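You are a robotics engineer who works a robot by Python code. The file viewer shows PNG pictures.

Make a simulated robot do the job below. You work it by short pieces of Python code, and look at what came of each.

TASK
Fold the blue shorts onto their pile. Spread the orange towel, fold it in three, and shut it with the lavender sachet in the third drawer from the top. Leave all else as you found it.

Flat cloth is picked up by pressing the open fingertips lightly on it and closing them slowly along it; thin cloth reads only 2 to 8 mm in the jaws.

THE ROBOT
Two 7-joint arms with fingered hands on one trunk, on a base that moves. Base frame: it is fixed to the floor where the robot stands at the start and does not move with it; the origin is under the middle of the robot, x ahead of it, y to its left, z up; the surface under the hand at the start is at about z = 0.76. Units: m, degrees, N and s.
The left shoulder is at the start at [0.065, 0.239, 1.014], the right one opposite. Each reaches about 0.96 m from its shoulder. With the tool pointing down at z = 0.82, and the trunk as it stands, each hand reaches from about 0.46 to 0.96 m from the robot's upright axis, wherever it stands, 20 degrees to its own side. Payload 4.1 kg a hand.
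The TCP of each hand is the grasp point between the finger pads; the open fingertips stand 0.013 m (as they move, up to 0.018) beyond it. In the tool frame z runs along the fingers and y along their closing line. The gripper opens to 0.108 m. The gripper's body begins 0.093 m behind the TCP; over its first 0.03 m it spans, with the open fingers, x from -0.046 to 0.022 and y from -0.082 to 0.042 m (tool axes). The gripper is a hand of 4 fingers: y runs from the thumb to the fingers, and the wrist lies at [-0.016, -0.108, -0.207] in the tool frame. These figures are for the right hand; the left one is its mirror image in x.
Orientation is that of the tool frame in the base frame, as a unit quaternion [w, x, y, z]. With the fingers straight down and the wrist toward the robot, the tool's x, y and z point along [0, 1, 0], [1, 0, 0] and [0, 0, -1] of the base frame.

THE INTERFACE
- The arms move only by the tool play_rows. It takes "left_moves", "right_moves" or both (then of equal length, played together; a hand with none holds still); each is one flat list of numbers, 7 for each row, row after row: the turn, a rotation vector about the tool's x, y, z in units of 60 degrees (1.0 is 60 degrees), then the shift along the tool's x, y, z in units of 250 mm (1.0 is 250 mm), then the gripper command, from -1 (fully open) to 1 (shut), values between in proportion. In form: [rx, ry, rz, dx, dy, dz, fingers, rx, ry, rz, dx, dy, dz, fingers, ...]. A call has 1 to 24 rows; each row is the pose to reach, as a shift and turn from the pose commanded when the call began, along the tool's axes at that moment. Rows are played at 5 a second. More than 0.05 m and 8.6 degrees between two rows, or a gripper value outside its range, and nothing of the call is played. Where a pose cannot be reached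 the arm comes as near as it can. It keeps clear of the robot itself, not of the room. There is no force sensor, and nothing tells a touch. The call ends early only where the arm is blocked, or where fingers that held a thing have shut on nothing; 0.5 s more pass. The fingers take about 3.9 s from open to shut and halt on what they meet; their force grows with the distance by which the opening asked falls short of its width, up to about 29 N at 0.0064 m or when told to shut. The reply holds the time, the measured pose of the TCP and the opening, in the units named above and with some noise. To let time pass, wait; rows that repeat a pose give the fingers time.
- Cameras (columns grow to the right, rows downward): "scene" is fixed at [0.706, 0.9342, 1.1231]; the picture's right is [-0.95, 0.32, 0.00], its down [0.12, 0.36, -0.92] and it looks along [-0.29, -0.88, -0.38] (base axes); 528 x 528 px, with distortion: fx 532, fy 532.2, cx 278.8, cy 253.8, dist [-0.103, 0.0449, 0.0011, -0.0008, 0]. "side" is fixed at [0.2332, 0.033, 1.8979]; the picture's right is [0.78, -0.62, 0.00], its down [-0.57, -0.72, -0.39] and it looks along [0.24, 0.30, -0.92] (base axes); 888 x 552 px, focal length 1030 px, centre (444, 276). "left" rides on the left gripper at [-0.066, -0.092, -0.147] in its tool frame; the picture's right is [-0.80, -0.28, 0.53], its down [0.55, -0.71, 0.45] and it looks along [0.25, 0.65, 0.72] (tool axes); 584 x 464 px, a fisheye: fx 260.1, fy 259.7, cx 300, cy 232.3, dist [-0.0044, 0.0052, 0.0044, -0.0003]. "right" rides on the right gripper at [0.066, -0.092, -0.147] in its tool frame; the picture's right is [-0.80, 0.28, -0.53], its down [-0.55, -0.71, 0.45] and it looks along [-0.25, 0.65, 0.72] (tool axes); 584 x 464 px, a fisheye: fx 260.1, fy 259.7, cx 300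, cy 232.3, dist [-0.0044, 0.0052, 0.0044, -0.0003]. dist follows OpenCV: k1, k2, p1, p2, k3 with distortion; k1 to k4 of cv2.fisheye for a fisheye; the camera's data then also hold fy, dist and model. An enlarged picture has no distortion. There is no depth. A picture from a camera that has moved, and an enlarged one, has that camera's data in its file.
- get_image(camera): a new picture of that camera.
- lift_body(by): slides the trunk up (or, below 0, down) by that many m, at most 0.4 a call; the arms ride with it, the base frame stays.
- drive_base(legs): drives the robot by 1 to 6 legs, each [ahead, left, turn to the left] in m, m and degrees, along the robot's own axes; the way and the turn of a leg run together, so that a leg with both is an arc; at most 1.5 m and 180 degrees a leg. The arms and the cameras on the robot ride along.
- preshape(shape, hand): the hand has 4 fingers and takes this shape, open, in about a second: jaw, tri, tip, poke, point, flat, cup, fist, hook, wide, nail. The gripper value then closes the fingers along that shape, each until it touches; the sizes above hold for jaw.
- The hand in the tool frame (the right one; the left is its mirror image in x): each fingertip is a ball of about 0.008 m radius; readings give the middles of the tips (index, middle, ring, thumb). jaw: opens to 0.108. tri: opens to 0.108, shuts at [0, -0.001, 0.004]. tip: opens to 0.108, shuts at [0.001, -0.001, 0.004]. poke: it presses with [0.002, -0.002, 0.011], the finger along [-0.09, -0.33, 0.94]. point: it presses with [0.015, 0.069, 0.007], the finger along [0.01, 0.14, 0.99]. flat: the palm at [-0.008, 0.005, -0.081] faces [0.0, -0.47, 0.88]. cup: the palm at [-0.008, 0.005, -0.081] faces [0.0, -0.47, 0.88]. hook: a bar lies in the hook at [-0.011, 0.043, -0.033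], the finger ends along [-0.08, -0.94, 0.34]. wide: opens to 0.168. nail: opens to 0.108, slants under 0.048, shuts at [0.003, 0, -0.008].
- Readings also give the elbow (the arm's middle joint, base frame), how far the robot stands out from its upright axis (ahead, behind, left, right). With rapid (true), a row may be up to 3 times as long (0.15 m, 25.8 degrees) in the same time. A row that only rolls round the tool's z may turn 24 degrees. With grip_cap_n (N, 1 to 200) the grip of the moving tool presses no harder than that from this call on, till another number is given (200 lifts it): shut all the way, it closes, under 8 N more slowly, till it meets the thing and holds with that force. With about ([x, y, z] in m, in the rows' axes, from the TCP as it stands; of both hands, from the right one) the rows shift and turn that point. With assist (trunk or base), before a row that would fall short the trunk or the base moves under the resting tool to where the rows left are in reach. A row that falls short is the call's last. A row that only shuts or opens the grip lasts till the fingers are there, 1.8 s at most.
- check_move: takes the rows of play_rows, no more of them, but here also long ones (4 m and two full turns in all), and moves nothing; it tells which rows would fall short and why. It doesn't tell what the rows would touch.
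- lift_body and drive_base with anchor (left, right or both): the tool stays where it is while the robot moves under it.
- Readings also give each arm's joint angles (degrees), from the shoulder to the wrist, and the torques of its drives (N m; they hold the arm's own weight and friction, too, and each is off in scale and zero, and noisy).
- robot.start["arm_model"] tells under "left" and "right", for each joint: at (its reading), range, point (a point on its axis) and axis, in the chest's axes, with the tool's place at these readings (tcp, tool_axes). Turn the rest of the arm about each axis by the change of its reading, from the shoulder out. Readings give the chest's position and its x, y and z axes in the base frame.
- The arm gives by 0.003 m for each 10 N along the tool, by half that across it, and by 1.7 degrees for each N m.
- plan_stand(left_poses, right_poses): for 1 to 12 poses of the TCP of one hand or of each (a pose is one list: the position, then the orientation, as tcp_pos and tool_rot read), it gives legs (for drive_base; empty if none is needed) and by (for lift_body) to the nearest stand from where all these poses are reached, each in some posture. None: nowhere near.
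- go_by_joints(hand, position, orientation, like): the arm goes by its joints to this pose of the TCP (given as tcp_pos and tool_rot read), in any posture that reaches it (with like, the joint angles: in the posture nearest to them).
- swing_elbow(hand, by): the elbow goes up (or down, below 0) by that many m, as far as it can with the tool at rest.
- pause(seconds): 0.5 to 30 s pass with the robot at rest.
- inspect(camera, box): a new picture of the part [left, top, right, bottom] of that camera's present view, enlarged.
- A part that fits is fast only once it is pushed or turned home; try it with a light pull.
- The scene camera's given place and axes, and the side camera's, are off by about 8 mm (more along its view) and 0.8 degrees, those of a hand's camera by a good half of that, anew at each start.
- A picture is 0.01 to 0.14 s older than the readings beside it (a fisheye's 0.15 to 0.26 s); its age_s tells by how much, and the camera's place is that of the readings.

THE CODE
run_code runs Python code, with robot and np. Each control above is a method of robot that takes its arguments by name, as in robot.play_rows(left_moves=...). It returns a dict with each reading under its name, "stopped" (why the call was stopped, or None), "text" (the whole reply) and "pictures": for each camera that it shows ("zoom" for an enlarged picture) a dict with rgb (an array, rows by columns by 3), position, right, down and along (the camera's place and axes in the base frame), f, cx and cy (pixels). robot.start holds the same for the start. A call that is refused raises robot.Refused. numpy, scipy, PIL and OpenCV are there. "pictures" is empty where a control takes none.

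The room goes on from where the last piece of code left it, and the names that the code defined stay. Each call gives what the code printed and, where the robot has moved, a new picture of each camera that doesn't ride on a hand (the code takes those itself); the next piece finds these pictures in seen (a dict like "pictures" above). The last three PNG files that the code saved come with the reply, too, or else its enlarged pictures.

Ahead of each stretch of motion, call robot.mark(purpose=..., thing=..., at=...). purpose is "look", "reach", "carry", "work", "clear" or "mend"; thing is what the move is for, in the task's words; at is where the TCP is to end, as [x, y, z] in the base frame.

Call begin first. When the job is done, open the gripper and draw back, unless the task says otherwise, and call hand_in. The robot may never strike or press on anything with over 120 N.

Request:
begin()

```text
The code runs in /workdir/runs/start0.
time: 0.0
left_tcp_pos: [0.4316, 0.4837, 0.9711]
left_tool_rot: [-0.001, 0.707, 0.707, 0.001]
left_grip_width: 0.1077
left_shape: jaw
left_fingertips: [[-0.0092, 0.0608, 0.0043], [0.0107, 0.0612, 0.0034], [0.029, 0.0616, 0.0005], [0.0064, -0.0606, 0.0018]]
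left_joint angles: [-13.0, 81.5, 45.7, 133.3, 85.7, -88.8, 34.6]
left_joint torques: [5.91, 26.04, 8.38, -0.71, -1.49, 0.98, 0.33]
left_elbow: [0.054, 0.621, 0.978]
right_tcp_pos: [0.6255, 0.0895, 0.915]
right_tool_rot: [0.0, 0.707, 0.707, 0.0]
right_grip_width: 0.1079
right_shape: jaw
right_fingertips: [[0.0092, 0.0609, 0.0037], [-0.0101, 0.0622, 0.0048], [-0.0278, 0.0618, 0.0006], [-0.0069, -0.0616, 0.0022]]
right_joint angles: [95.2, 24.7, -62.7, 83.6, -120.6, 93.3, -106.0]
right_joint torques: [22.38, 6.7, 9.63, 1.0, -0.09, -0.08, 0.16]
right_elbow: [0.472, -0.239, 1.089]
trunk travel left (down, up): [-0.52, 0.42]
robot x, y, heading: [-0.0011, 0.0021, -0.2]
stands out: [0.71, 0.29, 0.68, 0.33]
chest position: [0.0034, -0.0146, 1.0154]
chest axes: [[1.0, 0.0, -0.0033], [0.0, 0.9999, 0.0144], [0.0033, -0.0144, 0.9999]]
at 0 s; pictures: scene, side
```

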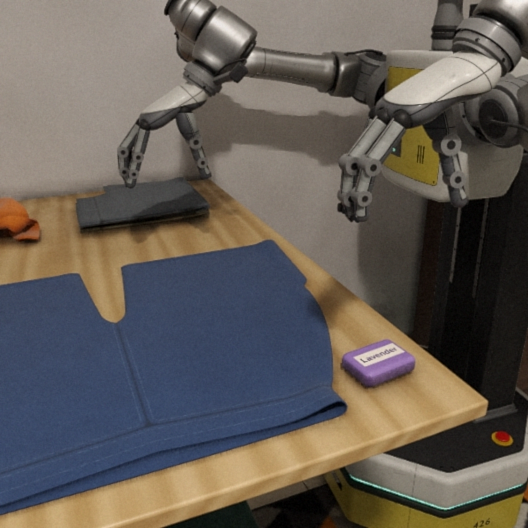

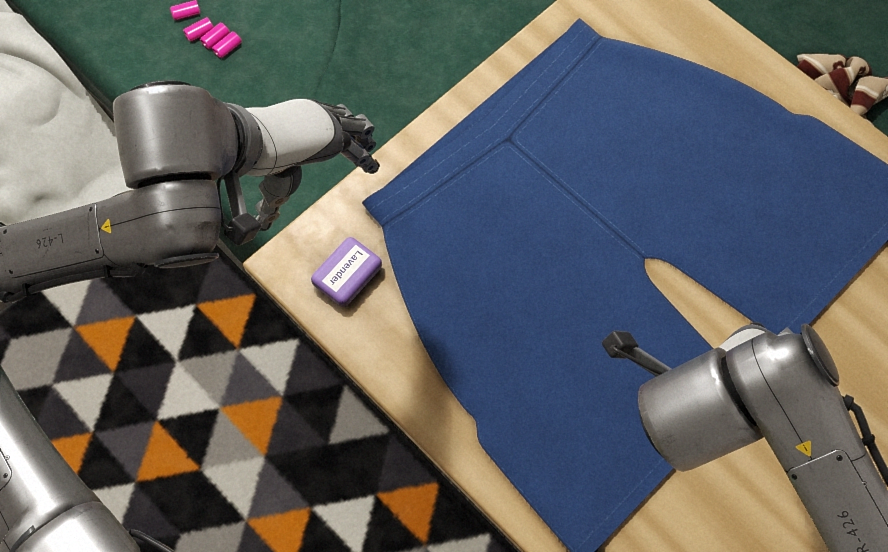

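```python
from PIL import Image
import json
print(robot.start.keys())
for c in ['left','right']:
    r=robot.get_image(camera=c)
    p=r['pictures'][c]
    print({k:v for k,v in p.items() if k!='rgb'})
    Image.fromarray(p['rgb']).resize((1168,928),Image.LANCZOS).save(f'{c}.png')
print(robot.start['arm_model'])
print({k:{a:b for a,b in v.items() if a!='rgb'} for k,v in robot.start['pictures'].items()})
```

```text
dict_keys(['stopped', 'text', 'time', 'left_tcp_pos', 'left_tool_rot', 'left_grip_width', 'left_shape', 'left_fingertips', 'left_joint angles', 'left_joint torques', 'left_elbow', 'right_tcp_pos', 'right_tool_rot', 'right_grip_width', 'right_shape', 'right_fingertips', 'right_joint angles', 'right_joint torques', 'right_elbow', 'trunk travel left (down, up)', 'robot x, y, heading', 'stands out', 'chest position', 'chest axes', 'pictures', 'arm_model'])
{'position': array([0.3395, 0.4176, 1.1188]), 'right': array([-0.2816, -0.7969, -0.5344]), 'down': array([-0.7072,  0.5488, -0.4458]), 'along': array([ 0.6486,  0.2524, -0.7181]), 'f': 260.1, 'cx': 300.0, 'cy': 232.3, 'fy': 259.7, 'dist': array([-0.0044,  0.0052,  0.0044, -0.0003]), 'model': 'fisheye', 'age_s': 0.227}
{'position': array([0.533 , 0.1548, 1.0616]), 'right': array([ 0.284 , -0.7982,  0.5313]), 'down': array([-0.7053, -0.5493, -0.4481]), 'along': array([ 0.6496, -0.2475, -0.7189]), 'f': 260.1, 'cx': 300.0, 'cy': 232.3, 'fy': 259.7, 'dist': array([-0.0044,  0.0052,  0.0044, -0.0003]), 'model': 'fisheye', 'age_s': 0.201}
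{'left': {'at': [-13.02, 81.49, 45.65, 133.27, 85.65, -88.83, 34.58], 'range': [[-66.0, 170.0], [-23.0, 147.0], [-147.0, 147.0], [2.0, 144.0], [-164.0, 164.0], [-115.0, 115.0], [-172.0, 172.0]], 'point': [[0.0667, 0.1802, -0.0045], [0.0618, 0.2536, -0.005], [0.0506, 0.3666, -0.0224], [0.0505, 0.6354, -0.0461], [0.1366, 0.603, 0.0148], [0.3157, 0.533, 0.1476], [0.3491, 0.5318, 0.1039]], 'axis': [[0.0009, -0.9595, -0.2818], [0.975, 0.0635, -0.213], [0.0972, -0.9836, 0.1518], [0.5575, -0.0725, -0.827], [-0.667, 0.554, -0.4983], [-0.4506, -0.8325, -0.3224], [-0.6068, 0.0208, 0.7946]], 'slides': [False, False, False, False, False, False, False], 'tcp': [0.4252, 0.5113, -0.0581], 'tool_axes': [[-0.0007, 0.9996, -0.0266], [1.0, 0.0008, 0.0063], [0.0063, -0.0266, -0.9996]]}, 'right': {'at': [95.18, 24.74, -62.69, 83.63, -120.63, 93.34, -105.97], 'range': [[-66.0, 170.0], [-23.0, 147.0], [-147.0, 147.0], [2.0, 144.0], [-164.0, 164.0], [-115.0, 115.0], [-172.0, 172.0]], 'point': [[0.0666, -0.1511, 0.0003], [0.0882, -0.2174, 0.024], [0.2016, -0.2285, 0.0388], [0.4684, -0.2237, 0.0788], [0.5185, -0.1282, 0.1019], [0.5099, 0.1054, 0.105], [0.5433, 0.1042, 0.0613]], 'axis': [[-0.001, -0.951, 0.3092], [0.0934, -0.308, -0.9468], [0.9869, -0.0973, 0.129], [-0.1435, -0.1607, 0.9765], [0.1834, 0.9653, 0.1858], [-0.7638, 0.2589, -0.5913], [0.6072, -0.0228, -0.7943]], 'slides': [False, False, False, False, False, False, False], 'tcp': [0.6195, 0.1157, -0.1016], 'tool_axes': [[0.0005, 0.9996, -0.0283], [1.0, -0.0004, 0.0067], [0.0067, -0.0283, -0.9996]]}}
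{'scene': {'position': array([0.706 , 0.9342, 1.1231]), 'right': array([-0.9484,  0.317 ,  0.    ]), 'down': array([ 0.1205,  0.3606, -0.9249]), 'along': array([-0.2932, -0.8772, -0.3802]), 'f': 532.0, 'cx': 278.8, 'cy': 253.8, 'fy': 532.2, 'dist': array([-0.103 ,  0.0449,  0.0011, -0.0008,  0.    ]), 'model': 'radial', 'age_s': 0.079}, 'right': {'position': array([0.533 , 0.1548, 1.0616]), 'right': array([ 0.284 , -0.7982,  0.5313]), 'down': array([-0.7053, -0.5493, -0.4481]), 'along': array([ 0.6496, -0.2475, -0.7189]), 'f': 260.1, 'cx': 300.0, 'cy': 232.3, 'fy': 259.7, 'dist': array([-0.0044,  0.0052,  0.0044, -0.0003]), 'model': 'fisheye', 'age_s': 0.201}, 'left': {'position': array([0.3395, 0.4176, 1.1188]), 'right': array([-0.2816, -0.7969, -0.5344]), 'down': array([-0.7072,  0.5488, -0.4458]), 'along': array([ 0.6486,  0.2524, -0.7181]), 'f': 260.1, 'cx': 300.0, 'cy': 232.3, 'fy': 259.7, 'dist': array([-0.0044,  0.0052,  0.0044, -0.0003]), 'model': 'fisheye', 'age_s': 0.227}, 'side': {'position': array([0.2332, 0.033 , 1.8979]), 'right': array([ 0.7849, -0.6196,  0.    ]), 'down': array([-0.5717, -0.7243, -0.3854]), 'along': array([ 0.2388,  0.3025, -0.9228]), 'f': 1030.0, 'cx': 444.0, 'cy': 276.0, 'age_s': 0.075}}
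at 0 s; pictures: left.png, right.png
```

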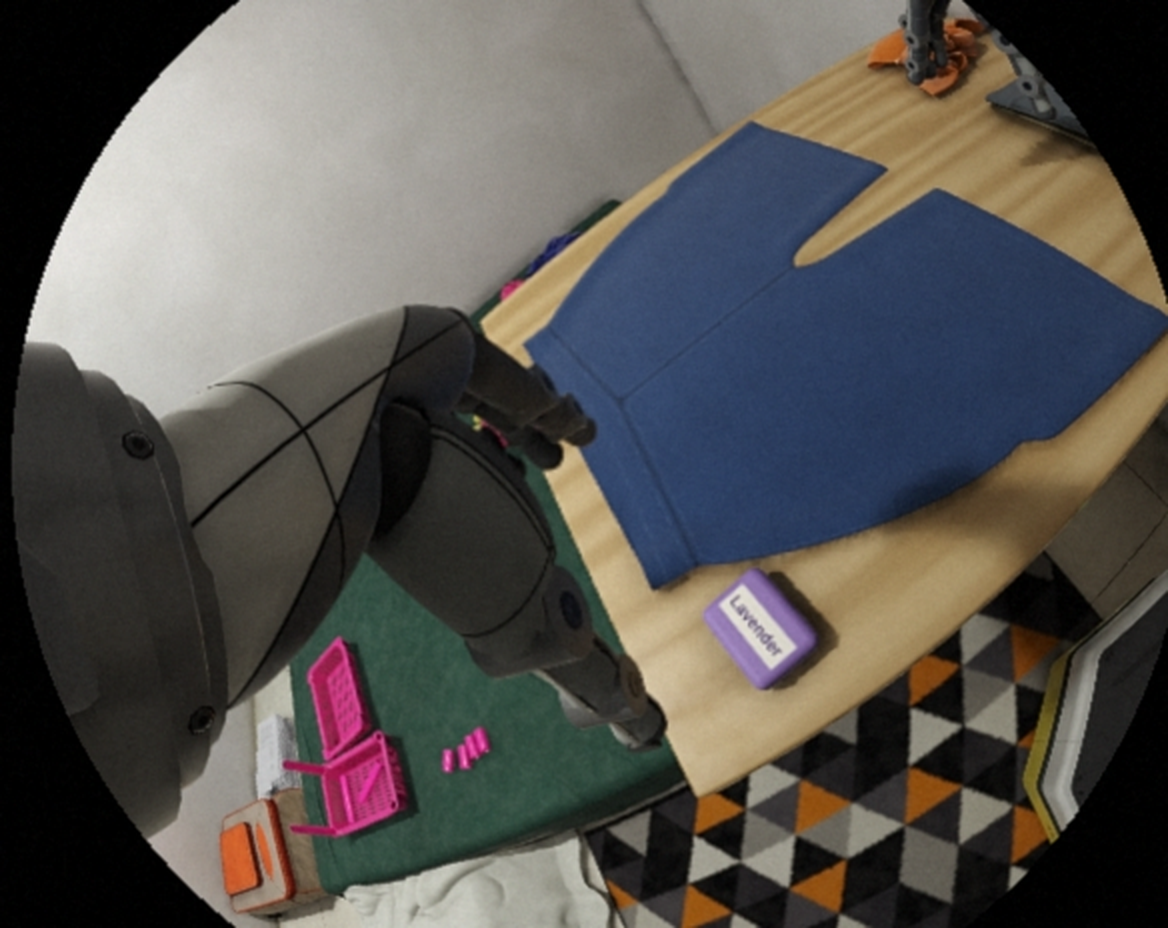

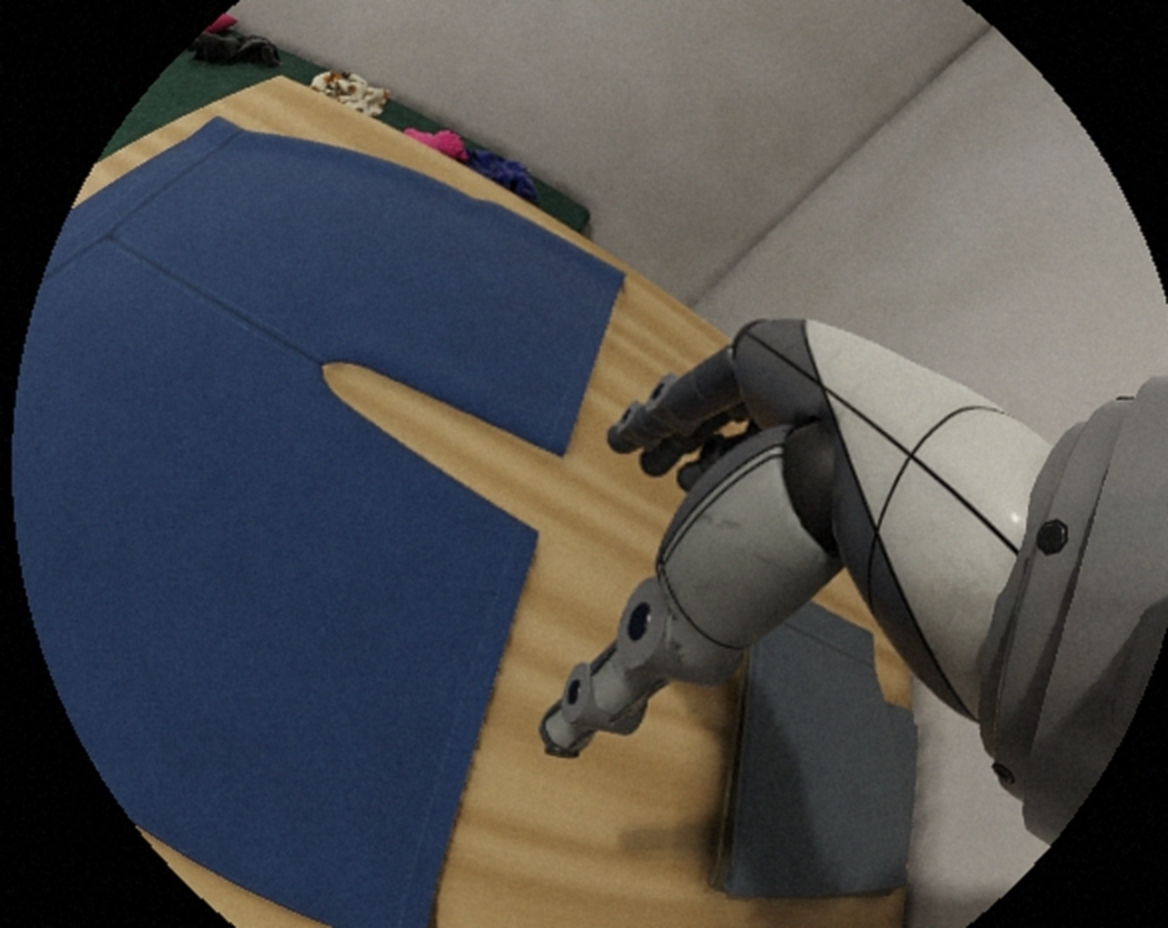

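```python
import cv2
from scipy.spatial.transform import Rotation as Rot
from PIL import ImageDraw
def camR(p): return np.stack([p['right'],p['down'],p['along']],0)
def proj(p,X):
    X=np.asarray(X,float); sh=X.shape[:-1]
    Y=(X.reshape(-1,3)-p['position'])@camR(p).T
    fy=p.get('fy',p['f'])
    m=p.get('model')
    if m=='fisheye':
        r=np.hypot(Y[:,0],Y[:,1]); th=np.arctan2(r,Y[:,2]); k=p['dist']
        td=th*(1+k[0]*th**2+k[1]*th**4+k[2]*th**6+k[3]*th**8)
        x=Y[:,0]/np.maximum(r,1e-9)*td; y=Y[:,1]/np.maximum(r,1e-9)*td
        bad=th>1.5
    else:
        z=np.maximum(Y[:,2],1e-6); x=Y[:,0]/z;y=Y[:,1]/z; bad=Y[:,2]<0.01
        if m=='radial':
            k1,k2,p1,p2,k3=p['dist']; r2=x*x+y*y; bad|=r2>1.2
            d=1+k1*r2+k2*r2**2+k3*r2**3
            x,y=x*d+2*p1*x*y+p2*(r2+2*x*x), y*d+p1*(r2+2*y*y)+2*p2*x*y
    uv=np.stack([x*p['f']+p['cx'],y*fy+p['cy']],-1); uv[bad]=-1e4
    return uv.reshape(sh+(2,))
def ray(p,u,v):
    fy=p.get('fy',p['f']); x=(u-p['cx'])/p['f']; y=(v-p['cy'])/fy; m=p.get('model')
    if m=='fisheye':
        td=np.hypot(x,y); th=td; k=p['dist']
        for _ in range(20): th=td/(1+k[0]*th**2+k[1]*th**4+k[2]*th**6+k[3]*th**8)
        d=np.array([x/max(td,1e-9)*np.sin(th),y/max(td,1e-9)*np.sin(th),np.cos(th)])
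    elif m=='radial':
        q=cv2.undistortPoints(np.array([[[x,y]]],float),np.eye(3),np.array(p['dist']))[0,0]; d=np.array([q[0],q[1],1.])
    else: d=np.array([x,y,1.])
    d=camR(p).T@d; return d/np.linalg.norm(d)
def onz(p,u,v,z=0.76):
    d=ray(p,u,v); return p['position']+d*(z-p['position'][2])/d[2]
def tri(*obs):
    A=np.zeros((3,3));b=np.zeros(3)
    for p,u,v in obs:
        d=ray(p,u,v);M=np.eye(3)-np.outer(d,d);A+=M;b+=M@p['position']
    X=np.linalg.solve(A,b)
    return X,[float(np.linalg.norm(np.cross(X-p['position'],ray(p,u,v)))) for p,u,v in obs]
def top(p,x0=0.2,x1=1.2,y0=-0.8,y1=0.8,z=0.76,s=700,grid=0.1):
    # picture: up = +x, left=+y
    H=int((x1-x0)*s);W=int((y1-y0)*s)
    xs=x1-np.arange(H)/s; ys=y1-np.arange(W)/s
    X=np.stack(list(np.meshgrid(xs,ys,indexing='ij'))+[np.full((H,W),z)],-1)
    uv=proj(p,X).astype(np.float32)
    im=cv2.remap(p['rgb'],uv[...,0],uv[...,1],cv2.INTER_CUBIC)
    I=Image.fromarray(im);d=ImageDraw.Draw(I,'RGBA')
    if grid:
        for x in np.arange(np.ceil(x0/grid)*grid,x1,grid):
            d.line([(0,(x1-x)*s),(W,(x1-x)*s)],fill=(255,255,255,70)); d.text((2,(x1-x)*s),f'{x:.2f}',fill=(255,255,0,255))
        for y in np.arange(np.ceil(y0/grid)*grid,y1,grid):
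            d.line([((y1-y)*s,0),((y1-y)*s,H)],fill=(255,255,255,70)); d.text(((y1-y)*s+2,2),f'{y:.2f}',fill=(255,255,0,255))
    return I
def pic(c): return robot.get_image(camera=c)['pictures'][c]
P0={c:pic(c) for c in ['left','right','scene','side']}
top(P0['side']).save('a.png'); top(P0['right']).save('b.png'); top(P0['scene']).save('c.png')
```

```text
at 0 s; pictures: a.png, b.png, c.png
```

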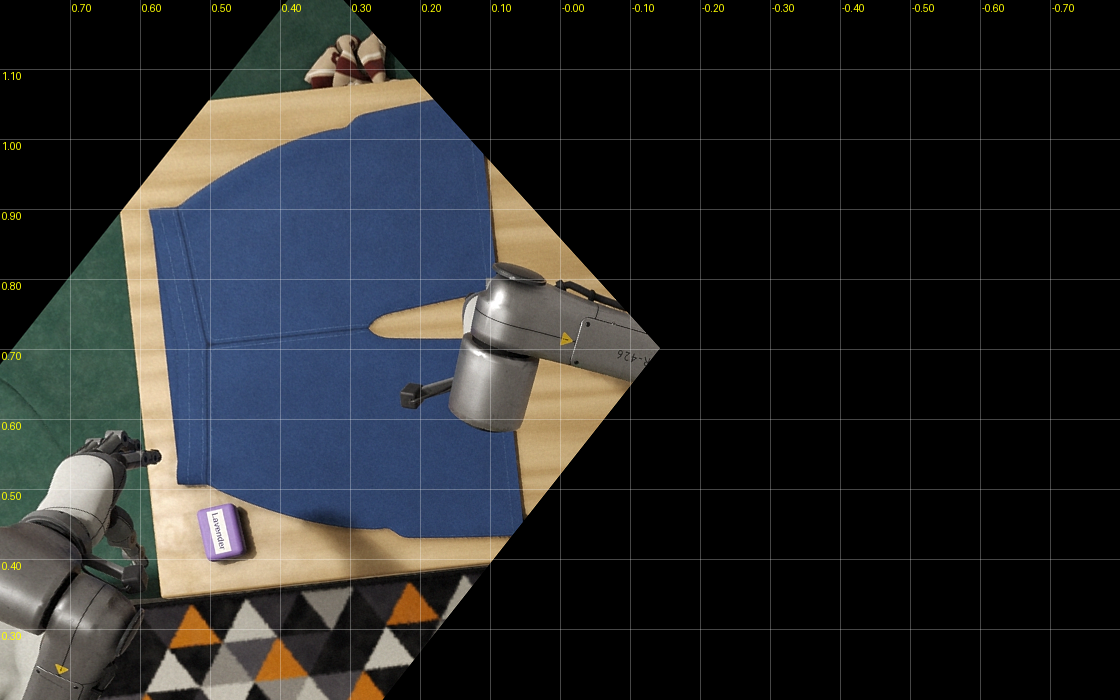

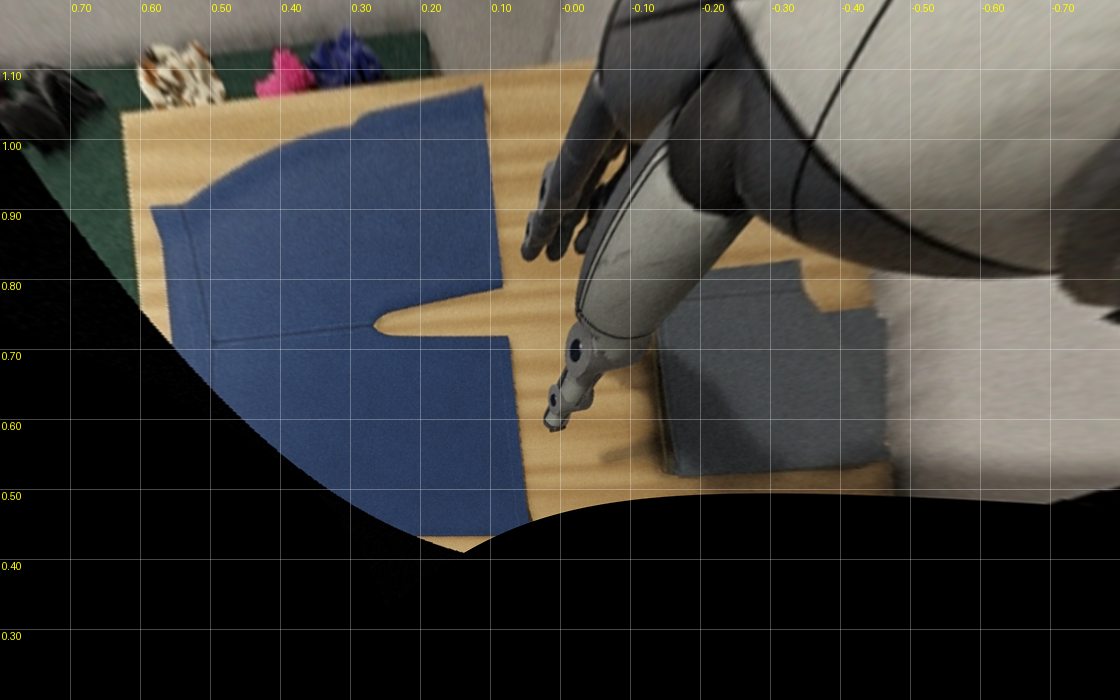

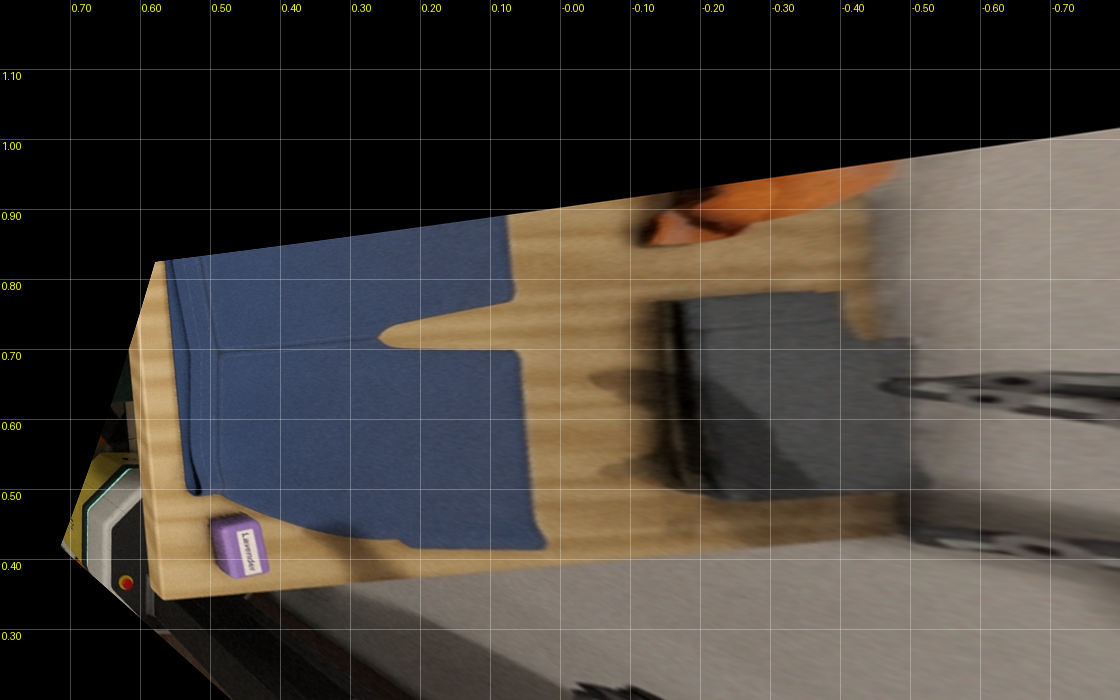

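```python
def zoom(c,box,name):
    r=robot.inspect(camera=c,box=box); p=r['pictures']['zoom']; Image.fromarray(p['rgb']).save(name); return p
z1=zoom('scene',[60,150,240,270],'a.png')
z2=zoom('left',[410,0,550,90],'b.png')
z3=zoom('right',[330,270,490,460],'c.png')
print(z1['rgb'].shape,{k:v for k,v in z1.items() if k!='rgb'})
```

```text
(528, 528, 3) {'position': array([0.706 , 0.9342, 1.1231]), 'right': array([-0.9484,  0.317 ,  0.    ]), 'down': array([ 0.1205,  0.3606, -0.9249]), 'along': array([-0.2932, -0.8772, -0.3802]), 'f': 1524.0, 'cx': 639.1, 'cy': 392.2, 'age_s': 0.079}
at 0 s; pictures: a.png, b.png, c.png
```

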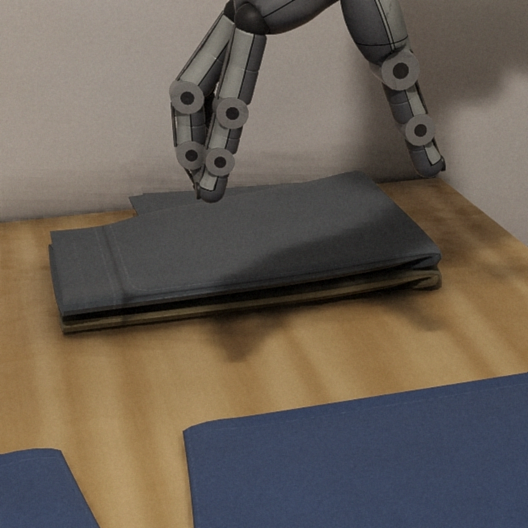

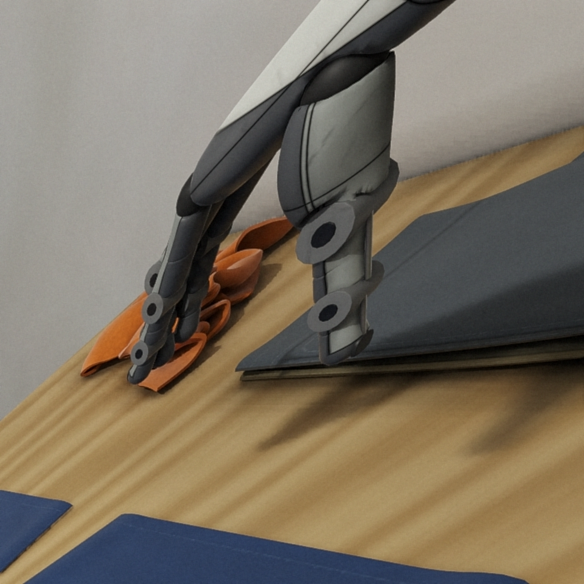

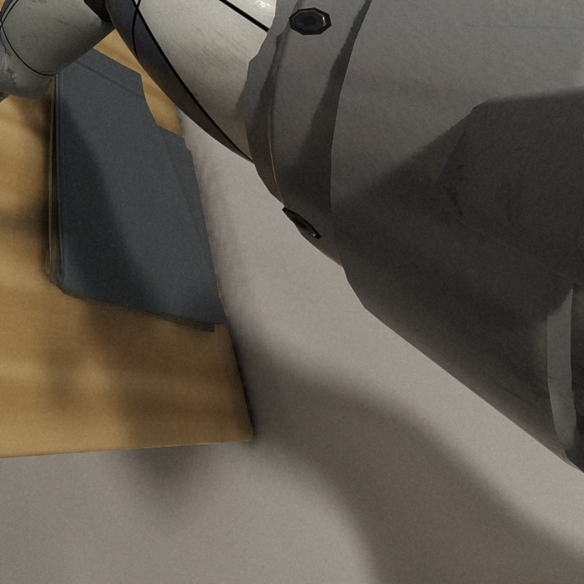

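```python
L,Rr,Sc,Sd=P0['left'],P0['right'],P0['scene'],P0['side']
print('crotch',tri((L,796/2,266/2),(Rr,323/2,368/2),(Sc,115,322),(Sd,644,259)))
print('table corner',tri((L,697/2,797/2),(Sc,487,401),(Sd,243,263)))
print('waist near',tri((L,655/2,590/2),(Sc,346,408),(Sd,362,203)))
print('waist far',tri((L,526/2,345/2),(Rr,218/2,117/2),(Sd,580,18)))
print('curler',tri((L,447/2,760/2),(Sd,185,11)))
print('hem inner near',tri((L,937/2,188/2),(Rr,538/2,534/2),(Sc,122,266)))
print('hem inner far',tri((L,886/2,168/2),(Rr,565/2,456/2),(Sc,78,274)))
print('hem outer far',tri((L,752/2,122/2),(Rr,625/2,277/2)))
top(L,x0=-0.6,x1=1.6,y0=-1,y1=2,z=0.0,s=380,grid=0.2).save('a.png')
zoom('scene',[230,330,528,528],'b.png')
zoom('left',[400,200,584,464],'c.png')
```

```text
crotch (array([0.72509501, 0.26891361, 0.76760572]), [0.003072682775862183, 0.007578770313126589, 0.007013381891263259, 0.0038854100309572972])
table corner (array([0.35035095, 0.5686576 , 0.76242999]), [0.005205586949056515, 0.0033984869064248844, 0.002332801902019351])
waist near (array([0.50618519, 0.53809942, 0.77462256]), [0.006223299098779045, 0.005092648191681475, 0.0011718905503776645])
waist far (array([0.8983996 , 0.57727834, 0.76729662]), [0.003945996839253606, 0.003596665313108519, 0.005650766151967705])
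curler (array([0.59203676, 1.24402443, 0.34842917]), [0.004515162501173186, 0.004515162501173031])
hem inner near (array([0.70471763, 0.08278375, 0.77123199]), [0.004034580567056795, 0.007772939204657259, 0.00694507360679659])
hem inner far (array([0.77590793, 0.09019612, 0.77066592]), [0.006123185892697383, 0.008280143845321301, 0.0073165131962274615])
hem outer far (array([1.06924622, 0.10868592, 0.76003013]), [0.00037464704399268784, 0.00037464704399239694])
at 0 s; pictures: a.png, b.png, c.png
```

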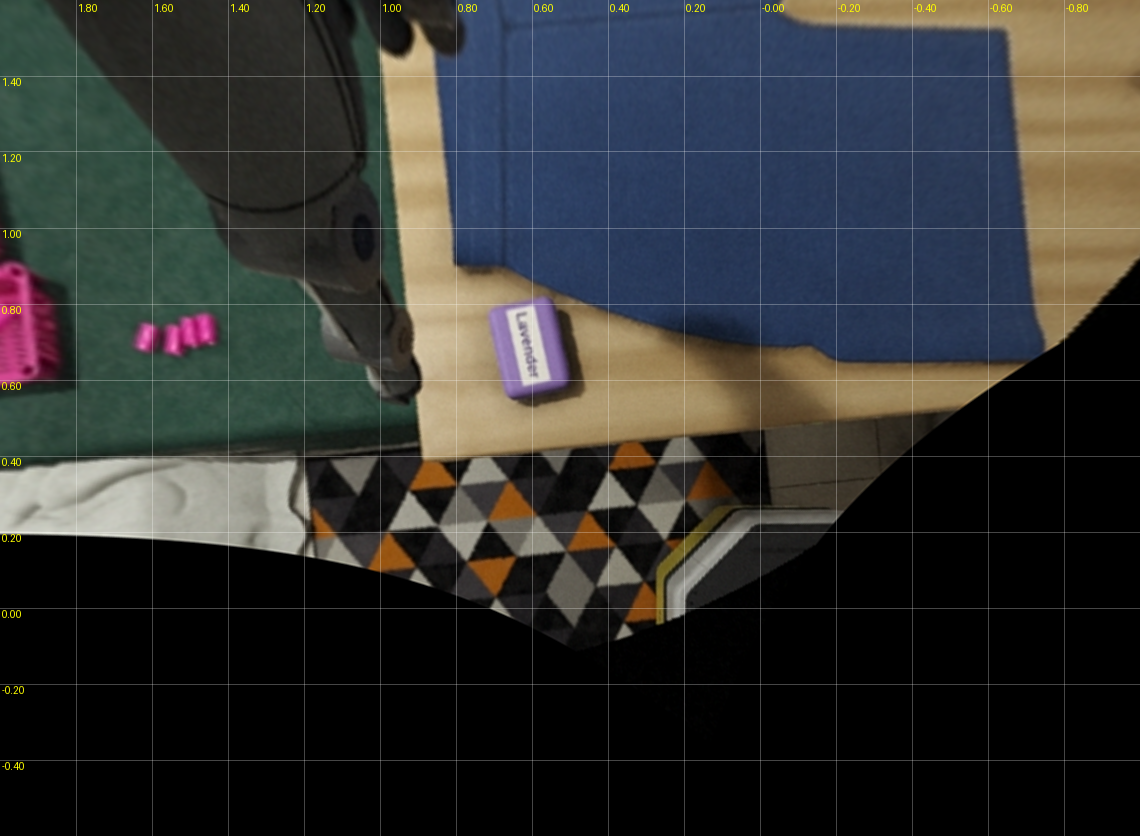

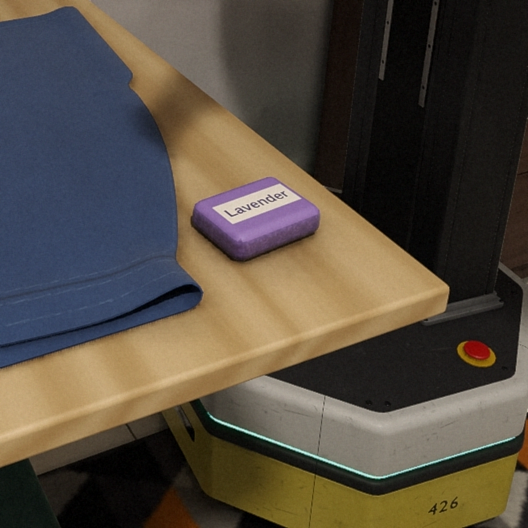

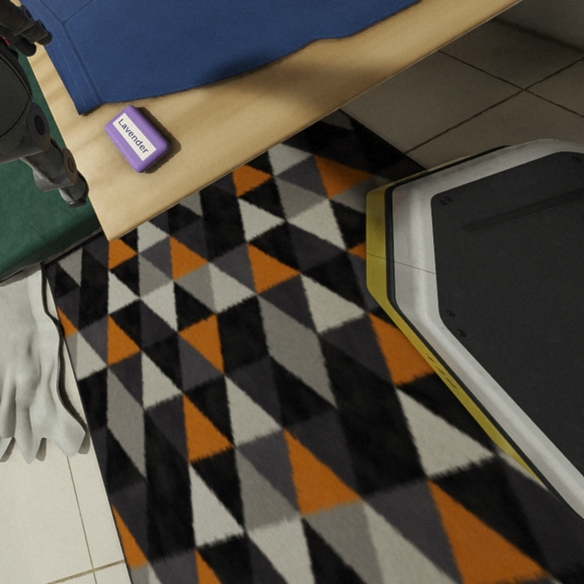

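```python
from scipy.optimize import least_squares
from scipy.spatial.transform import Slerp
from scipy.interpolate import CubicSpline, PchipInterpolator
AM=robot.start['arm_model']
def q2R(q): return Rot.from_quat([q[1],q[2],q[3],q[0]])
def R2q(R): q=R.as_quat(); return [float(q[3]),float(q[0]),float(q[1]),float(q[2])]
R0=Rot.from_matrix(np.array([[0,1,0],[1,0,0],[0,0,-1.]]).T)
def ori(yaw=0,pitch=0,roll=0):
    # yaw: heading of thumb->fingers line; pitch>0: fingers point ahead; roll>0: fingers point to the left
    return Rot.from_euler('z',yaw,degrees=True)*Rot.from_euler('y',-pitch,degrees=True)*Rot.from_euler('x',roll,degrees=True)*R0
def fk(h,q,full=False):
    m=AM[h]; R=np.eye(3); t=np.zeros(3); pts=[]
    for i in range(7):
        a=np.array(m['axis'][i]);a=a/np.linalg.norm(a);p=np.array(m['point'][i])
        pts.append(R@p+t)
        Ri=Rot.from_rotvec(a*np.radians(q[i]-m['at'][i])).as_matrix()
        t=R@(p-Ri@p)+t; R=R@Ri
    pos=R@np.array(m['tcp'])+t; Rt=R@np.array(m['tool_axes']).T
    return (pos,Rt,pts) if full else (pos,Rt)
def ik(h,pos,R,stand,q0,w=0.002):
    x,y,hd,cz=stand
    Rb=Rot.from_euler('z',hd,degrees=True).as_matrix()
    Rc=Rb@np.array(robot.start['chest axes']).T
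    pc=np.array([x,y,cz])+Rb@np.array([0.0045,-0.0167,0])
    p=Rc.T@(np.array(pos)-pc); Rt=Rc.T@R.as_matrix()
    lo,hi=np.array(AM[h]['range']).T
    q0=np.clip(q0,lo+2.1,hi-2.1)
    def f(q):
        a,b=fk(h,q); return np.r_[(a-p)*10,Rot.from_matrix(b@Rt.T).as_rotvec()*2,w*np.radians(q-q0)]
    s=least_squares(f,q0,bounds=(lo+2,hi-2),x_scale=50)
    a,b,pts=fk(h,s.x,True)
    return s.x,np.linalg.norm(a-p),np.degrees(np.linalg.norm(Rot.from_matrix(b@Rt.T).as_rotvec())),[Rc@k+pc for k in pts]
S=dict(robot.start)
for h in ['left','right']:
    q,e,ea,pts=ik(h,S[h+'_tcp_pos'],q2R(S[h+'_tool_rot']),(-0.001,0.002,-0.2,1.0154),np.array(S[h+'_joint angles']))
    print(h,q.round(1),e,ea,np.round(pts,3))
def pose(p,R): return [float(v) for v in p]+R2q(R)
r=robot.plan_stand(left_poses=[pose([0.89,0.55,0.78],ori(6)),pose([0.70,0.53,0.96],ori(6)),pose([0.52,0.51,0.80],ori(6))],
   right_poses=[pose([1.05,0.145,0.78],ori(6)),pose([0.74,0.11,1.06],ori(6)),pose([0.45,0.08,0.80],ori(6))])
print(r['text'])
r=robot.plan_stand(left_poses=[pose([0.89,0.55,0.78],ori(6))],right_poses=[pose([1.05,0.145,0.78],ori(6))])
print(r['text'])
top(Sc,x0=-1.2,x1=1.0,y0=-1.6,y1=0.8,z=0.0,s=380,grid=0.2).save('a.png')
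zoom('scene',[340,150,528,400],'b.png')
```

```text
left [-12.3  83.7  45.1 134.4  86.1 -88.8  37.2] 1.1183476453446379e-08 4.069006420013771e-06 [[0.071 0.165 1.013]
 [0.066 0.239 1.014]
 [0.057 0.353 1.002]
 [0.061 0.622 0.992]
 [0.146 0.583 1.051]
 [0.323 0.499 1.178]
 [0.357 0.499 1.134]]
right [  94.4   26.6  -62.2   84.9 -120.2   92.6 -106.5] 6.301020097333618e-09 2.728154001063027e-06 [[ 0.07  -0.166  1.013]
 [ 0.091 -0.233  1.036]
 [ 0.204 -0.248  1.049]
 [ 0.471 -0.254  1.088]
 [ 0.523 -0.16   1.113]
 [ 0.517  0.073  1.122]
 [ 0.55   0.073  1.078]]
legs: None
by: None
legs: [[0.15, 0.225, 0.0], [0.0, 0.0, 15.0]]
by: 0.0
at 0 s; pictures: scene, side, a.png, b.png
```

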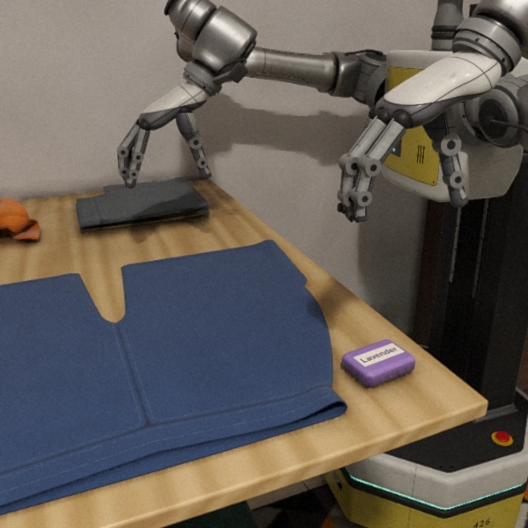

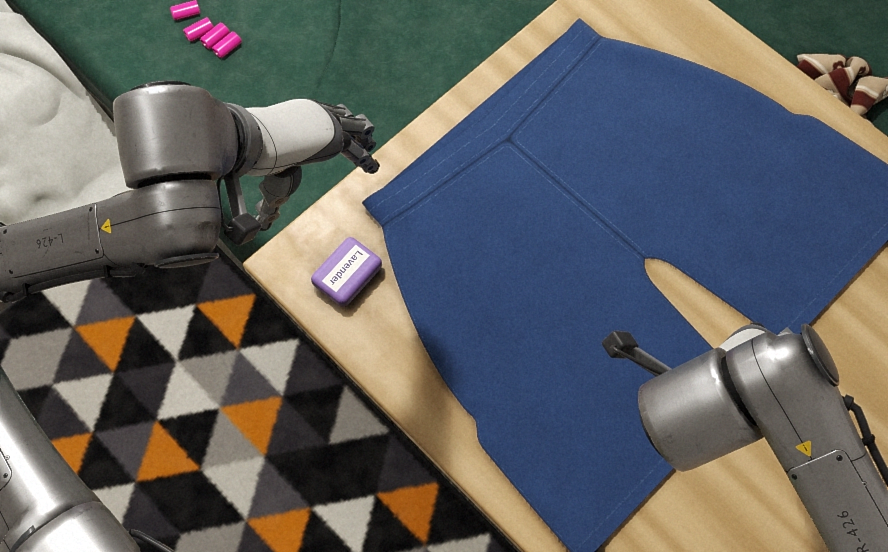

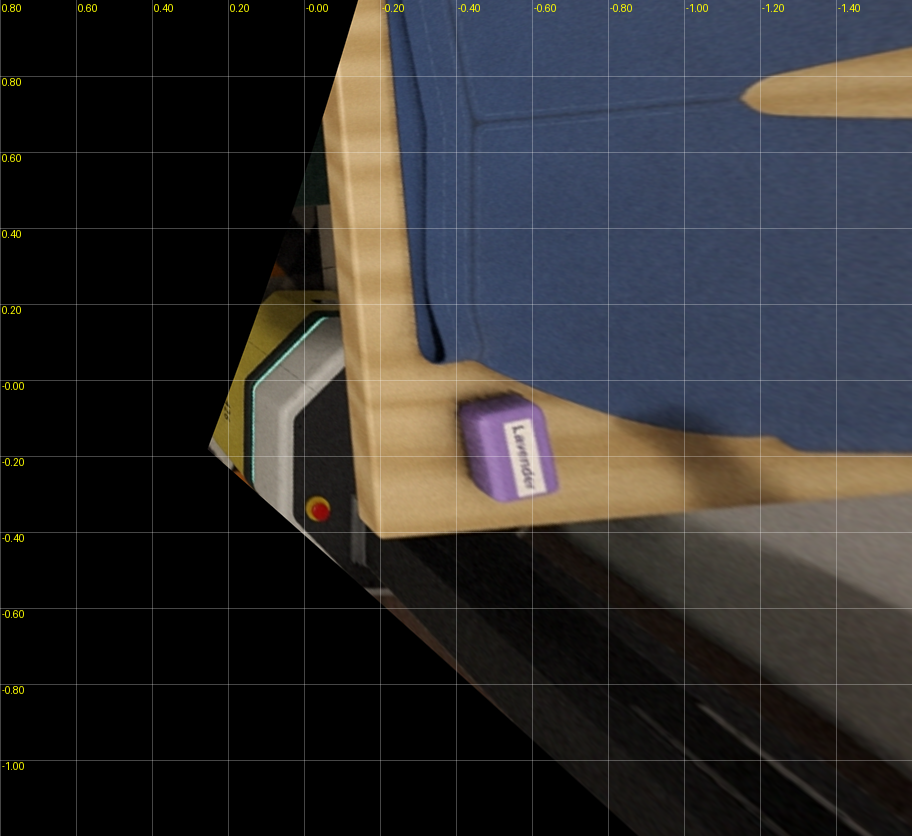

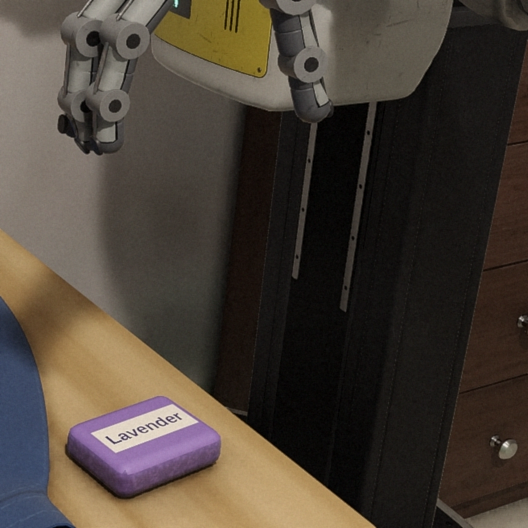

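```python
top(Sd,x0=0.33,x1=1.12,y0=-0.02,y1=0.66,z=0.767,s=1300,grid=0.05).save('a.png')
top(L,x0=0.33,x1=1.12,y0=-0.02,y1=0.66,z=0.767,s=1300,grid=0.05).save('b.png')
top(Rr,x0=0.33,x1=1.12,y0=-0.02,y1=0.66,z=0.767,s=1300,grid=0.05).save('c.png')
print(r.keys())
g=robot.get_image(camera='side'); print(g['text'])
def test(h,seq,q0):
    q=np.array(q0,float)
    for p,R,st in seq:
        q,e,ea,pts=ik(h,p,R,st,q)
        print(h,np.round(p,2),st,'q',q.round(0),'err',round(e,3),round(ea,1),'elb',pts[3].round(2))
A=(0.10,0.30,17,1.015);B=(-0.10,0.24,17,1.015)
test('right',[([0.85,0.4,0.9],ori(10),A),([1.05,0.145,0.78],ori(6),A),([0.92,0.13,0.95],ori(6),A),([0.82,0.12,1.02],ori(6),A),([0.62,0.10,1.0],ori(6),B),([0.53,0.09,0.9],ori(6,10),B),([0.45,0.08,0.79],ori(6,20),B)],S['right_joint angles'])
test('left',[([0.6,0.7,0.9],ori(10),A),([0.89,0.55,0.78],ori(6),A),([0.80,0.54,0.9],ori(6),A),([0.6,0.52,0.9],ori(6),B),([0.52,0.51,0.79],ori(6,20),B)],S['left_joint angles'])
```

```text
dict_keys(['stopped', 'text', 'legs', 'by', 'pictures'])
taken
right [0.85 0.4  0.9 ] (0.1, 0.3, 17, 1.015) q [  85.   46.  -61.   78. -119.   81. -125.] err 0.0 0.0 elb [0.64 0.05 1.07]
right [1.05 0.14 0.78] (0.1, 0.3, 17, 1.015) q [  77.   50.  -76.   32.  -90.   48. -170.] err 0.001 0.3 elb [0.63 0.01 1.02]
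right [0.92 0.13 0.95] (0.1, 0.3, 17, 1.015) q [  89.   75.  -76.   74.  -96.   65. -148.] err 0.0 0.0 elb [ 0.56 -0.11  1.13]
right [0.82 0.12 1.02] (0.1, 0.3, 17, 1.015) q [  95.   86.  -73.   92.  -94.   75. -140.] err 0.0 0.0 elb [ 0.51 -0.16  1.16]
right [0.62 0.1  1.  ] (-0.1, 0.24, 17, 1.015) q [  95.   82.  -74.   93.  -97.   75. -134.] err 0.0 0.0 elb [ 0.33 -0.2   1.16]
right [0.53 0.09 0.9 ] (-0.1, 0.24, 17, 1.015) q [  86.   92.  -75.  125. -117.   68. -108.] err 0.0 0.0 elb [ 0.28 -0.25  1.14]
right [0.45 0.08 0.79] (-0.1, 0.24, 17, 1.015) q [  12.   66.   -2.  142. -145.   86. -122.] err 0.011 3.5 elb [ 0.22 -0.28  0.87]
left [0.6 0.7 0.9] (0.1, 0.3, 17, 1.015) q [  46.   48.  -19.  130.   52. -109.   51.] err 0.0 0.0 elb [0.3  0.86 0.87]
left [0.89 0.55 0.78] (0.1, 0.3, 17, 1.015) q [ 69.  16. -46.  64.  36. -74.  40.] err 0.0 0.0 elb [0.47 0.66 0.9 ]
left [0.8  0.54 0.9 ] (0.1, 0.3, 17, 1.015) q [ 69.  23. -39.  92.  39. -97.  48.] err 0.0 0.0 elb [0.45 0.71 0.92]
left [0.6  0.52 0.9 ] (-0.1, 0.24, 17, 1.015) q [ 68.  27. -37.  92.  41. -95.  45.] err 0.0 0.0 elb [0.24 0.67 0.92]
left [0.52 0.51 0.79] (-0.1, 0.24, 17, 1.015) q [ 41.  30. -44. 118.   9. -82.  54.] err 0.0 0.0 elb [0.13 0.7  0.78]
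at 0 s; pictures: a.png, b.png, c.png
```

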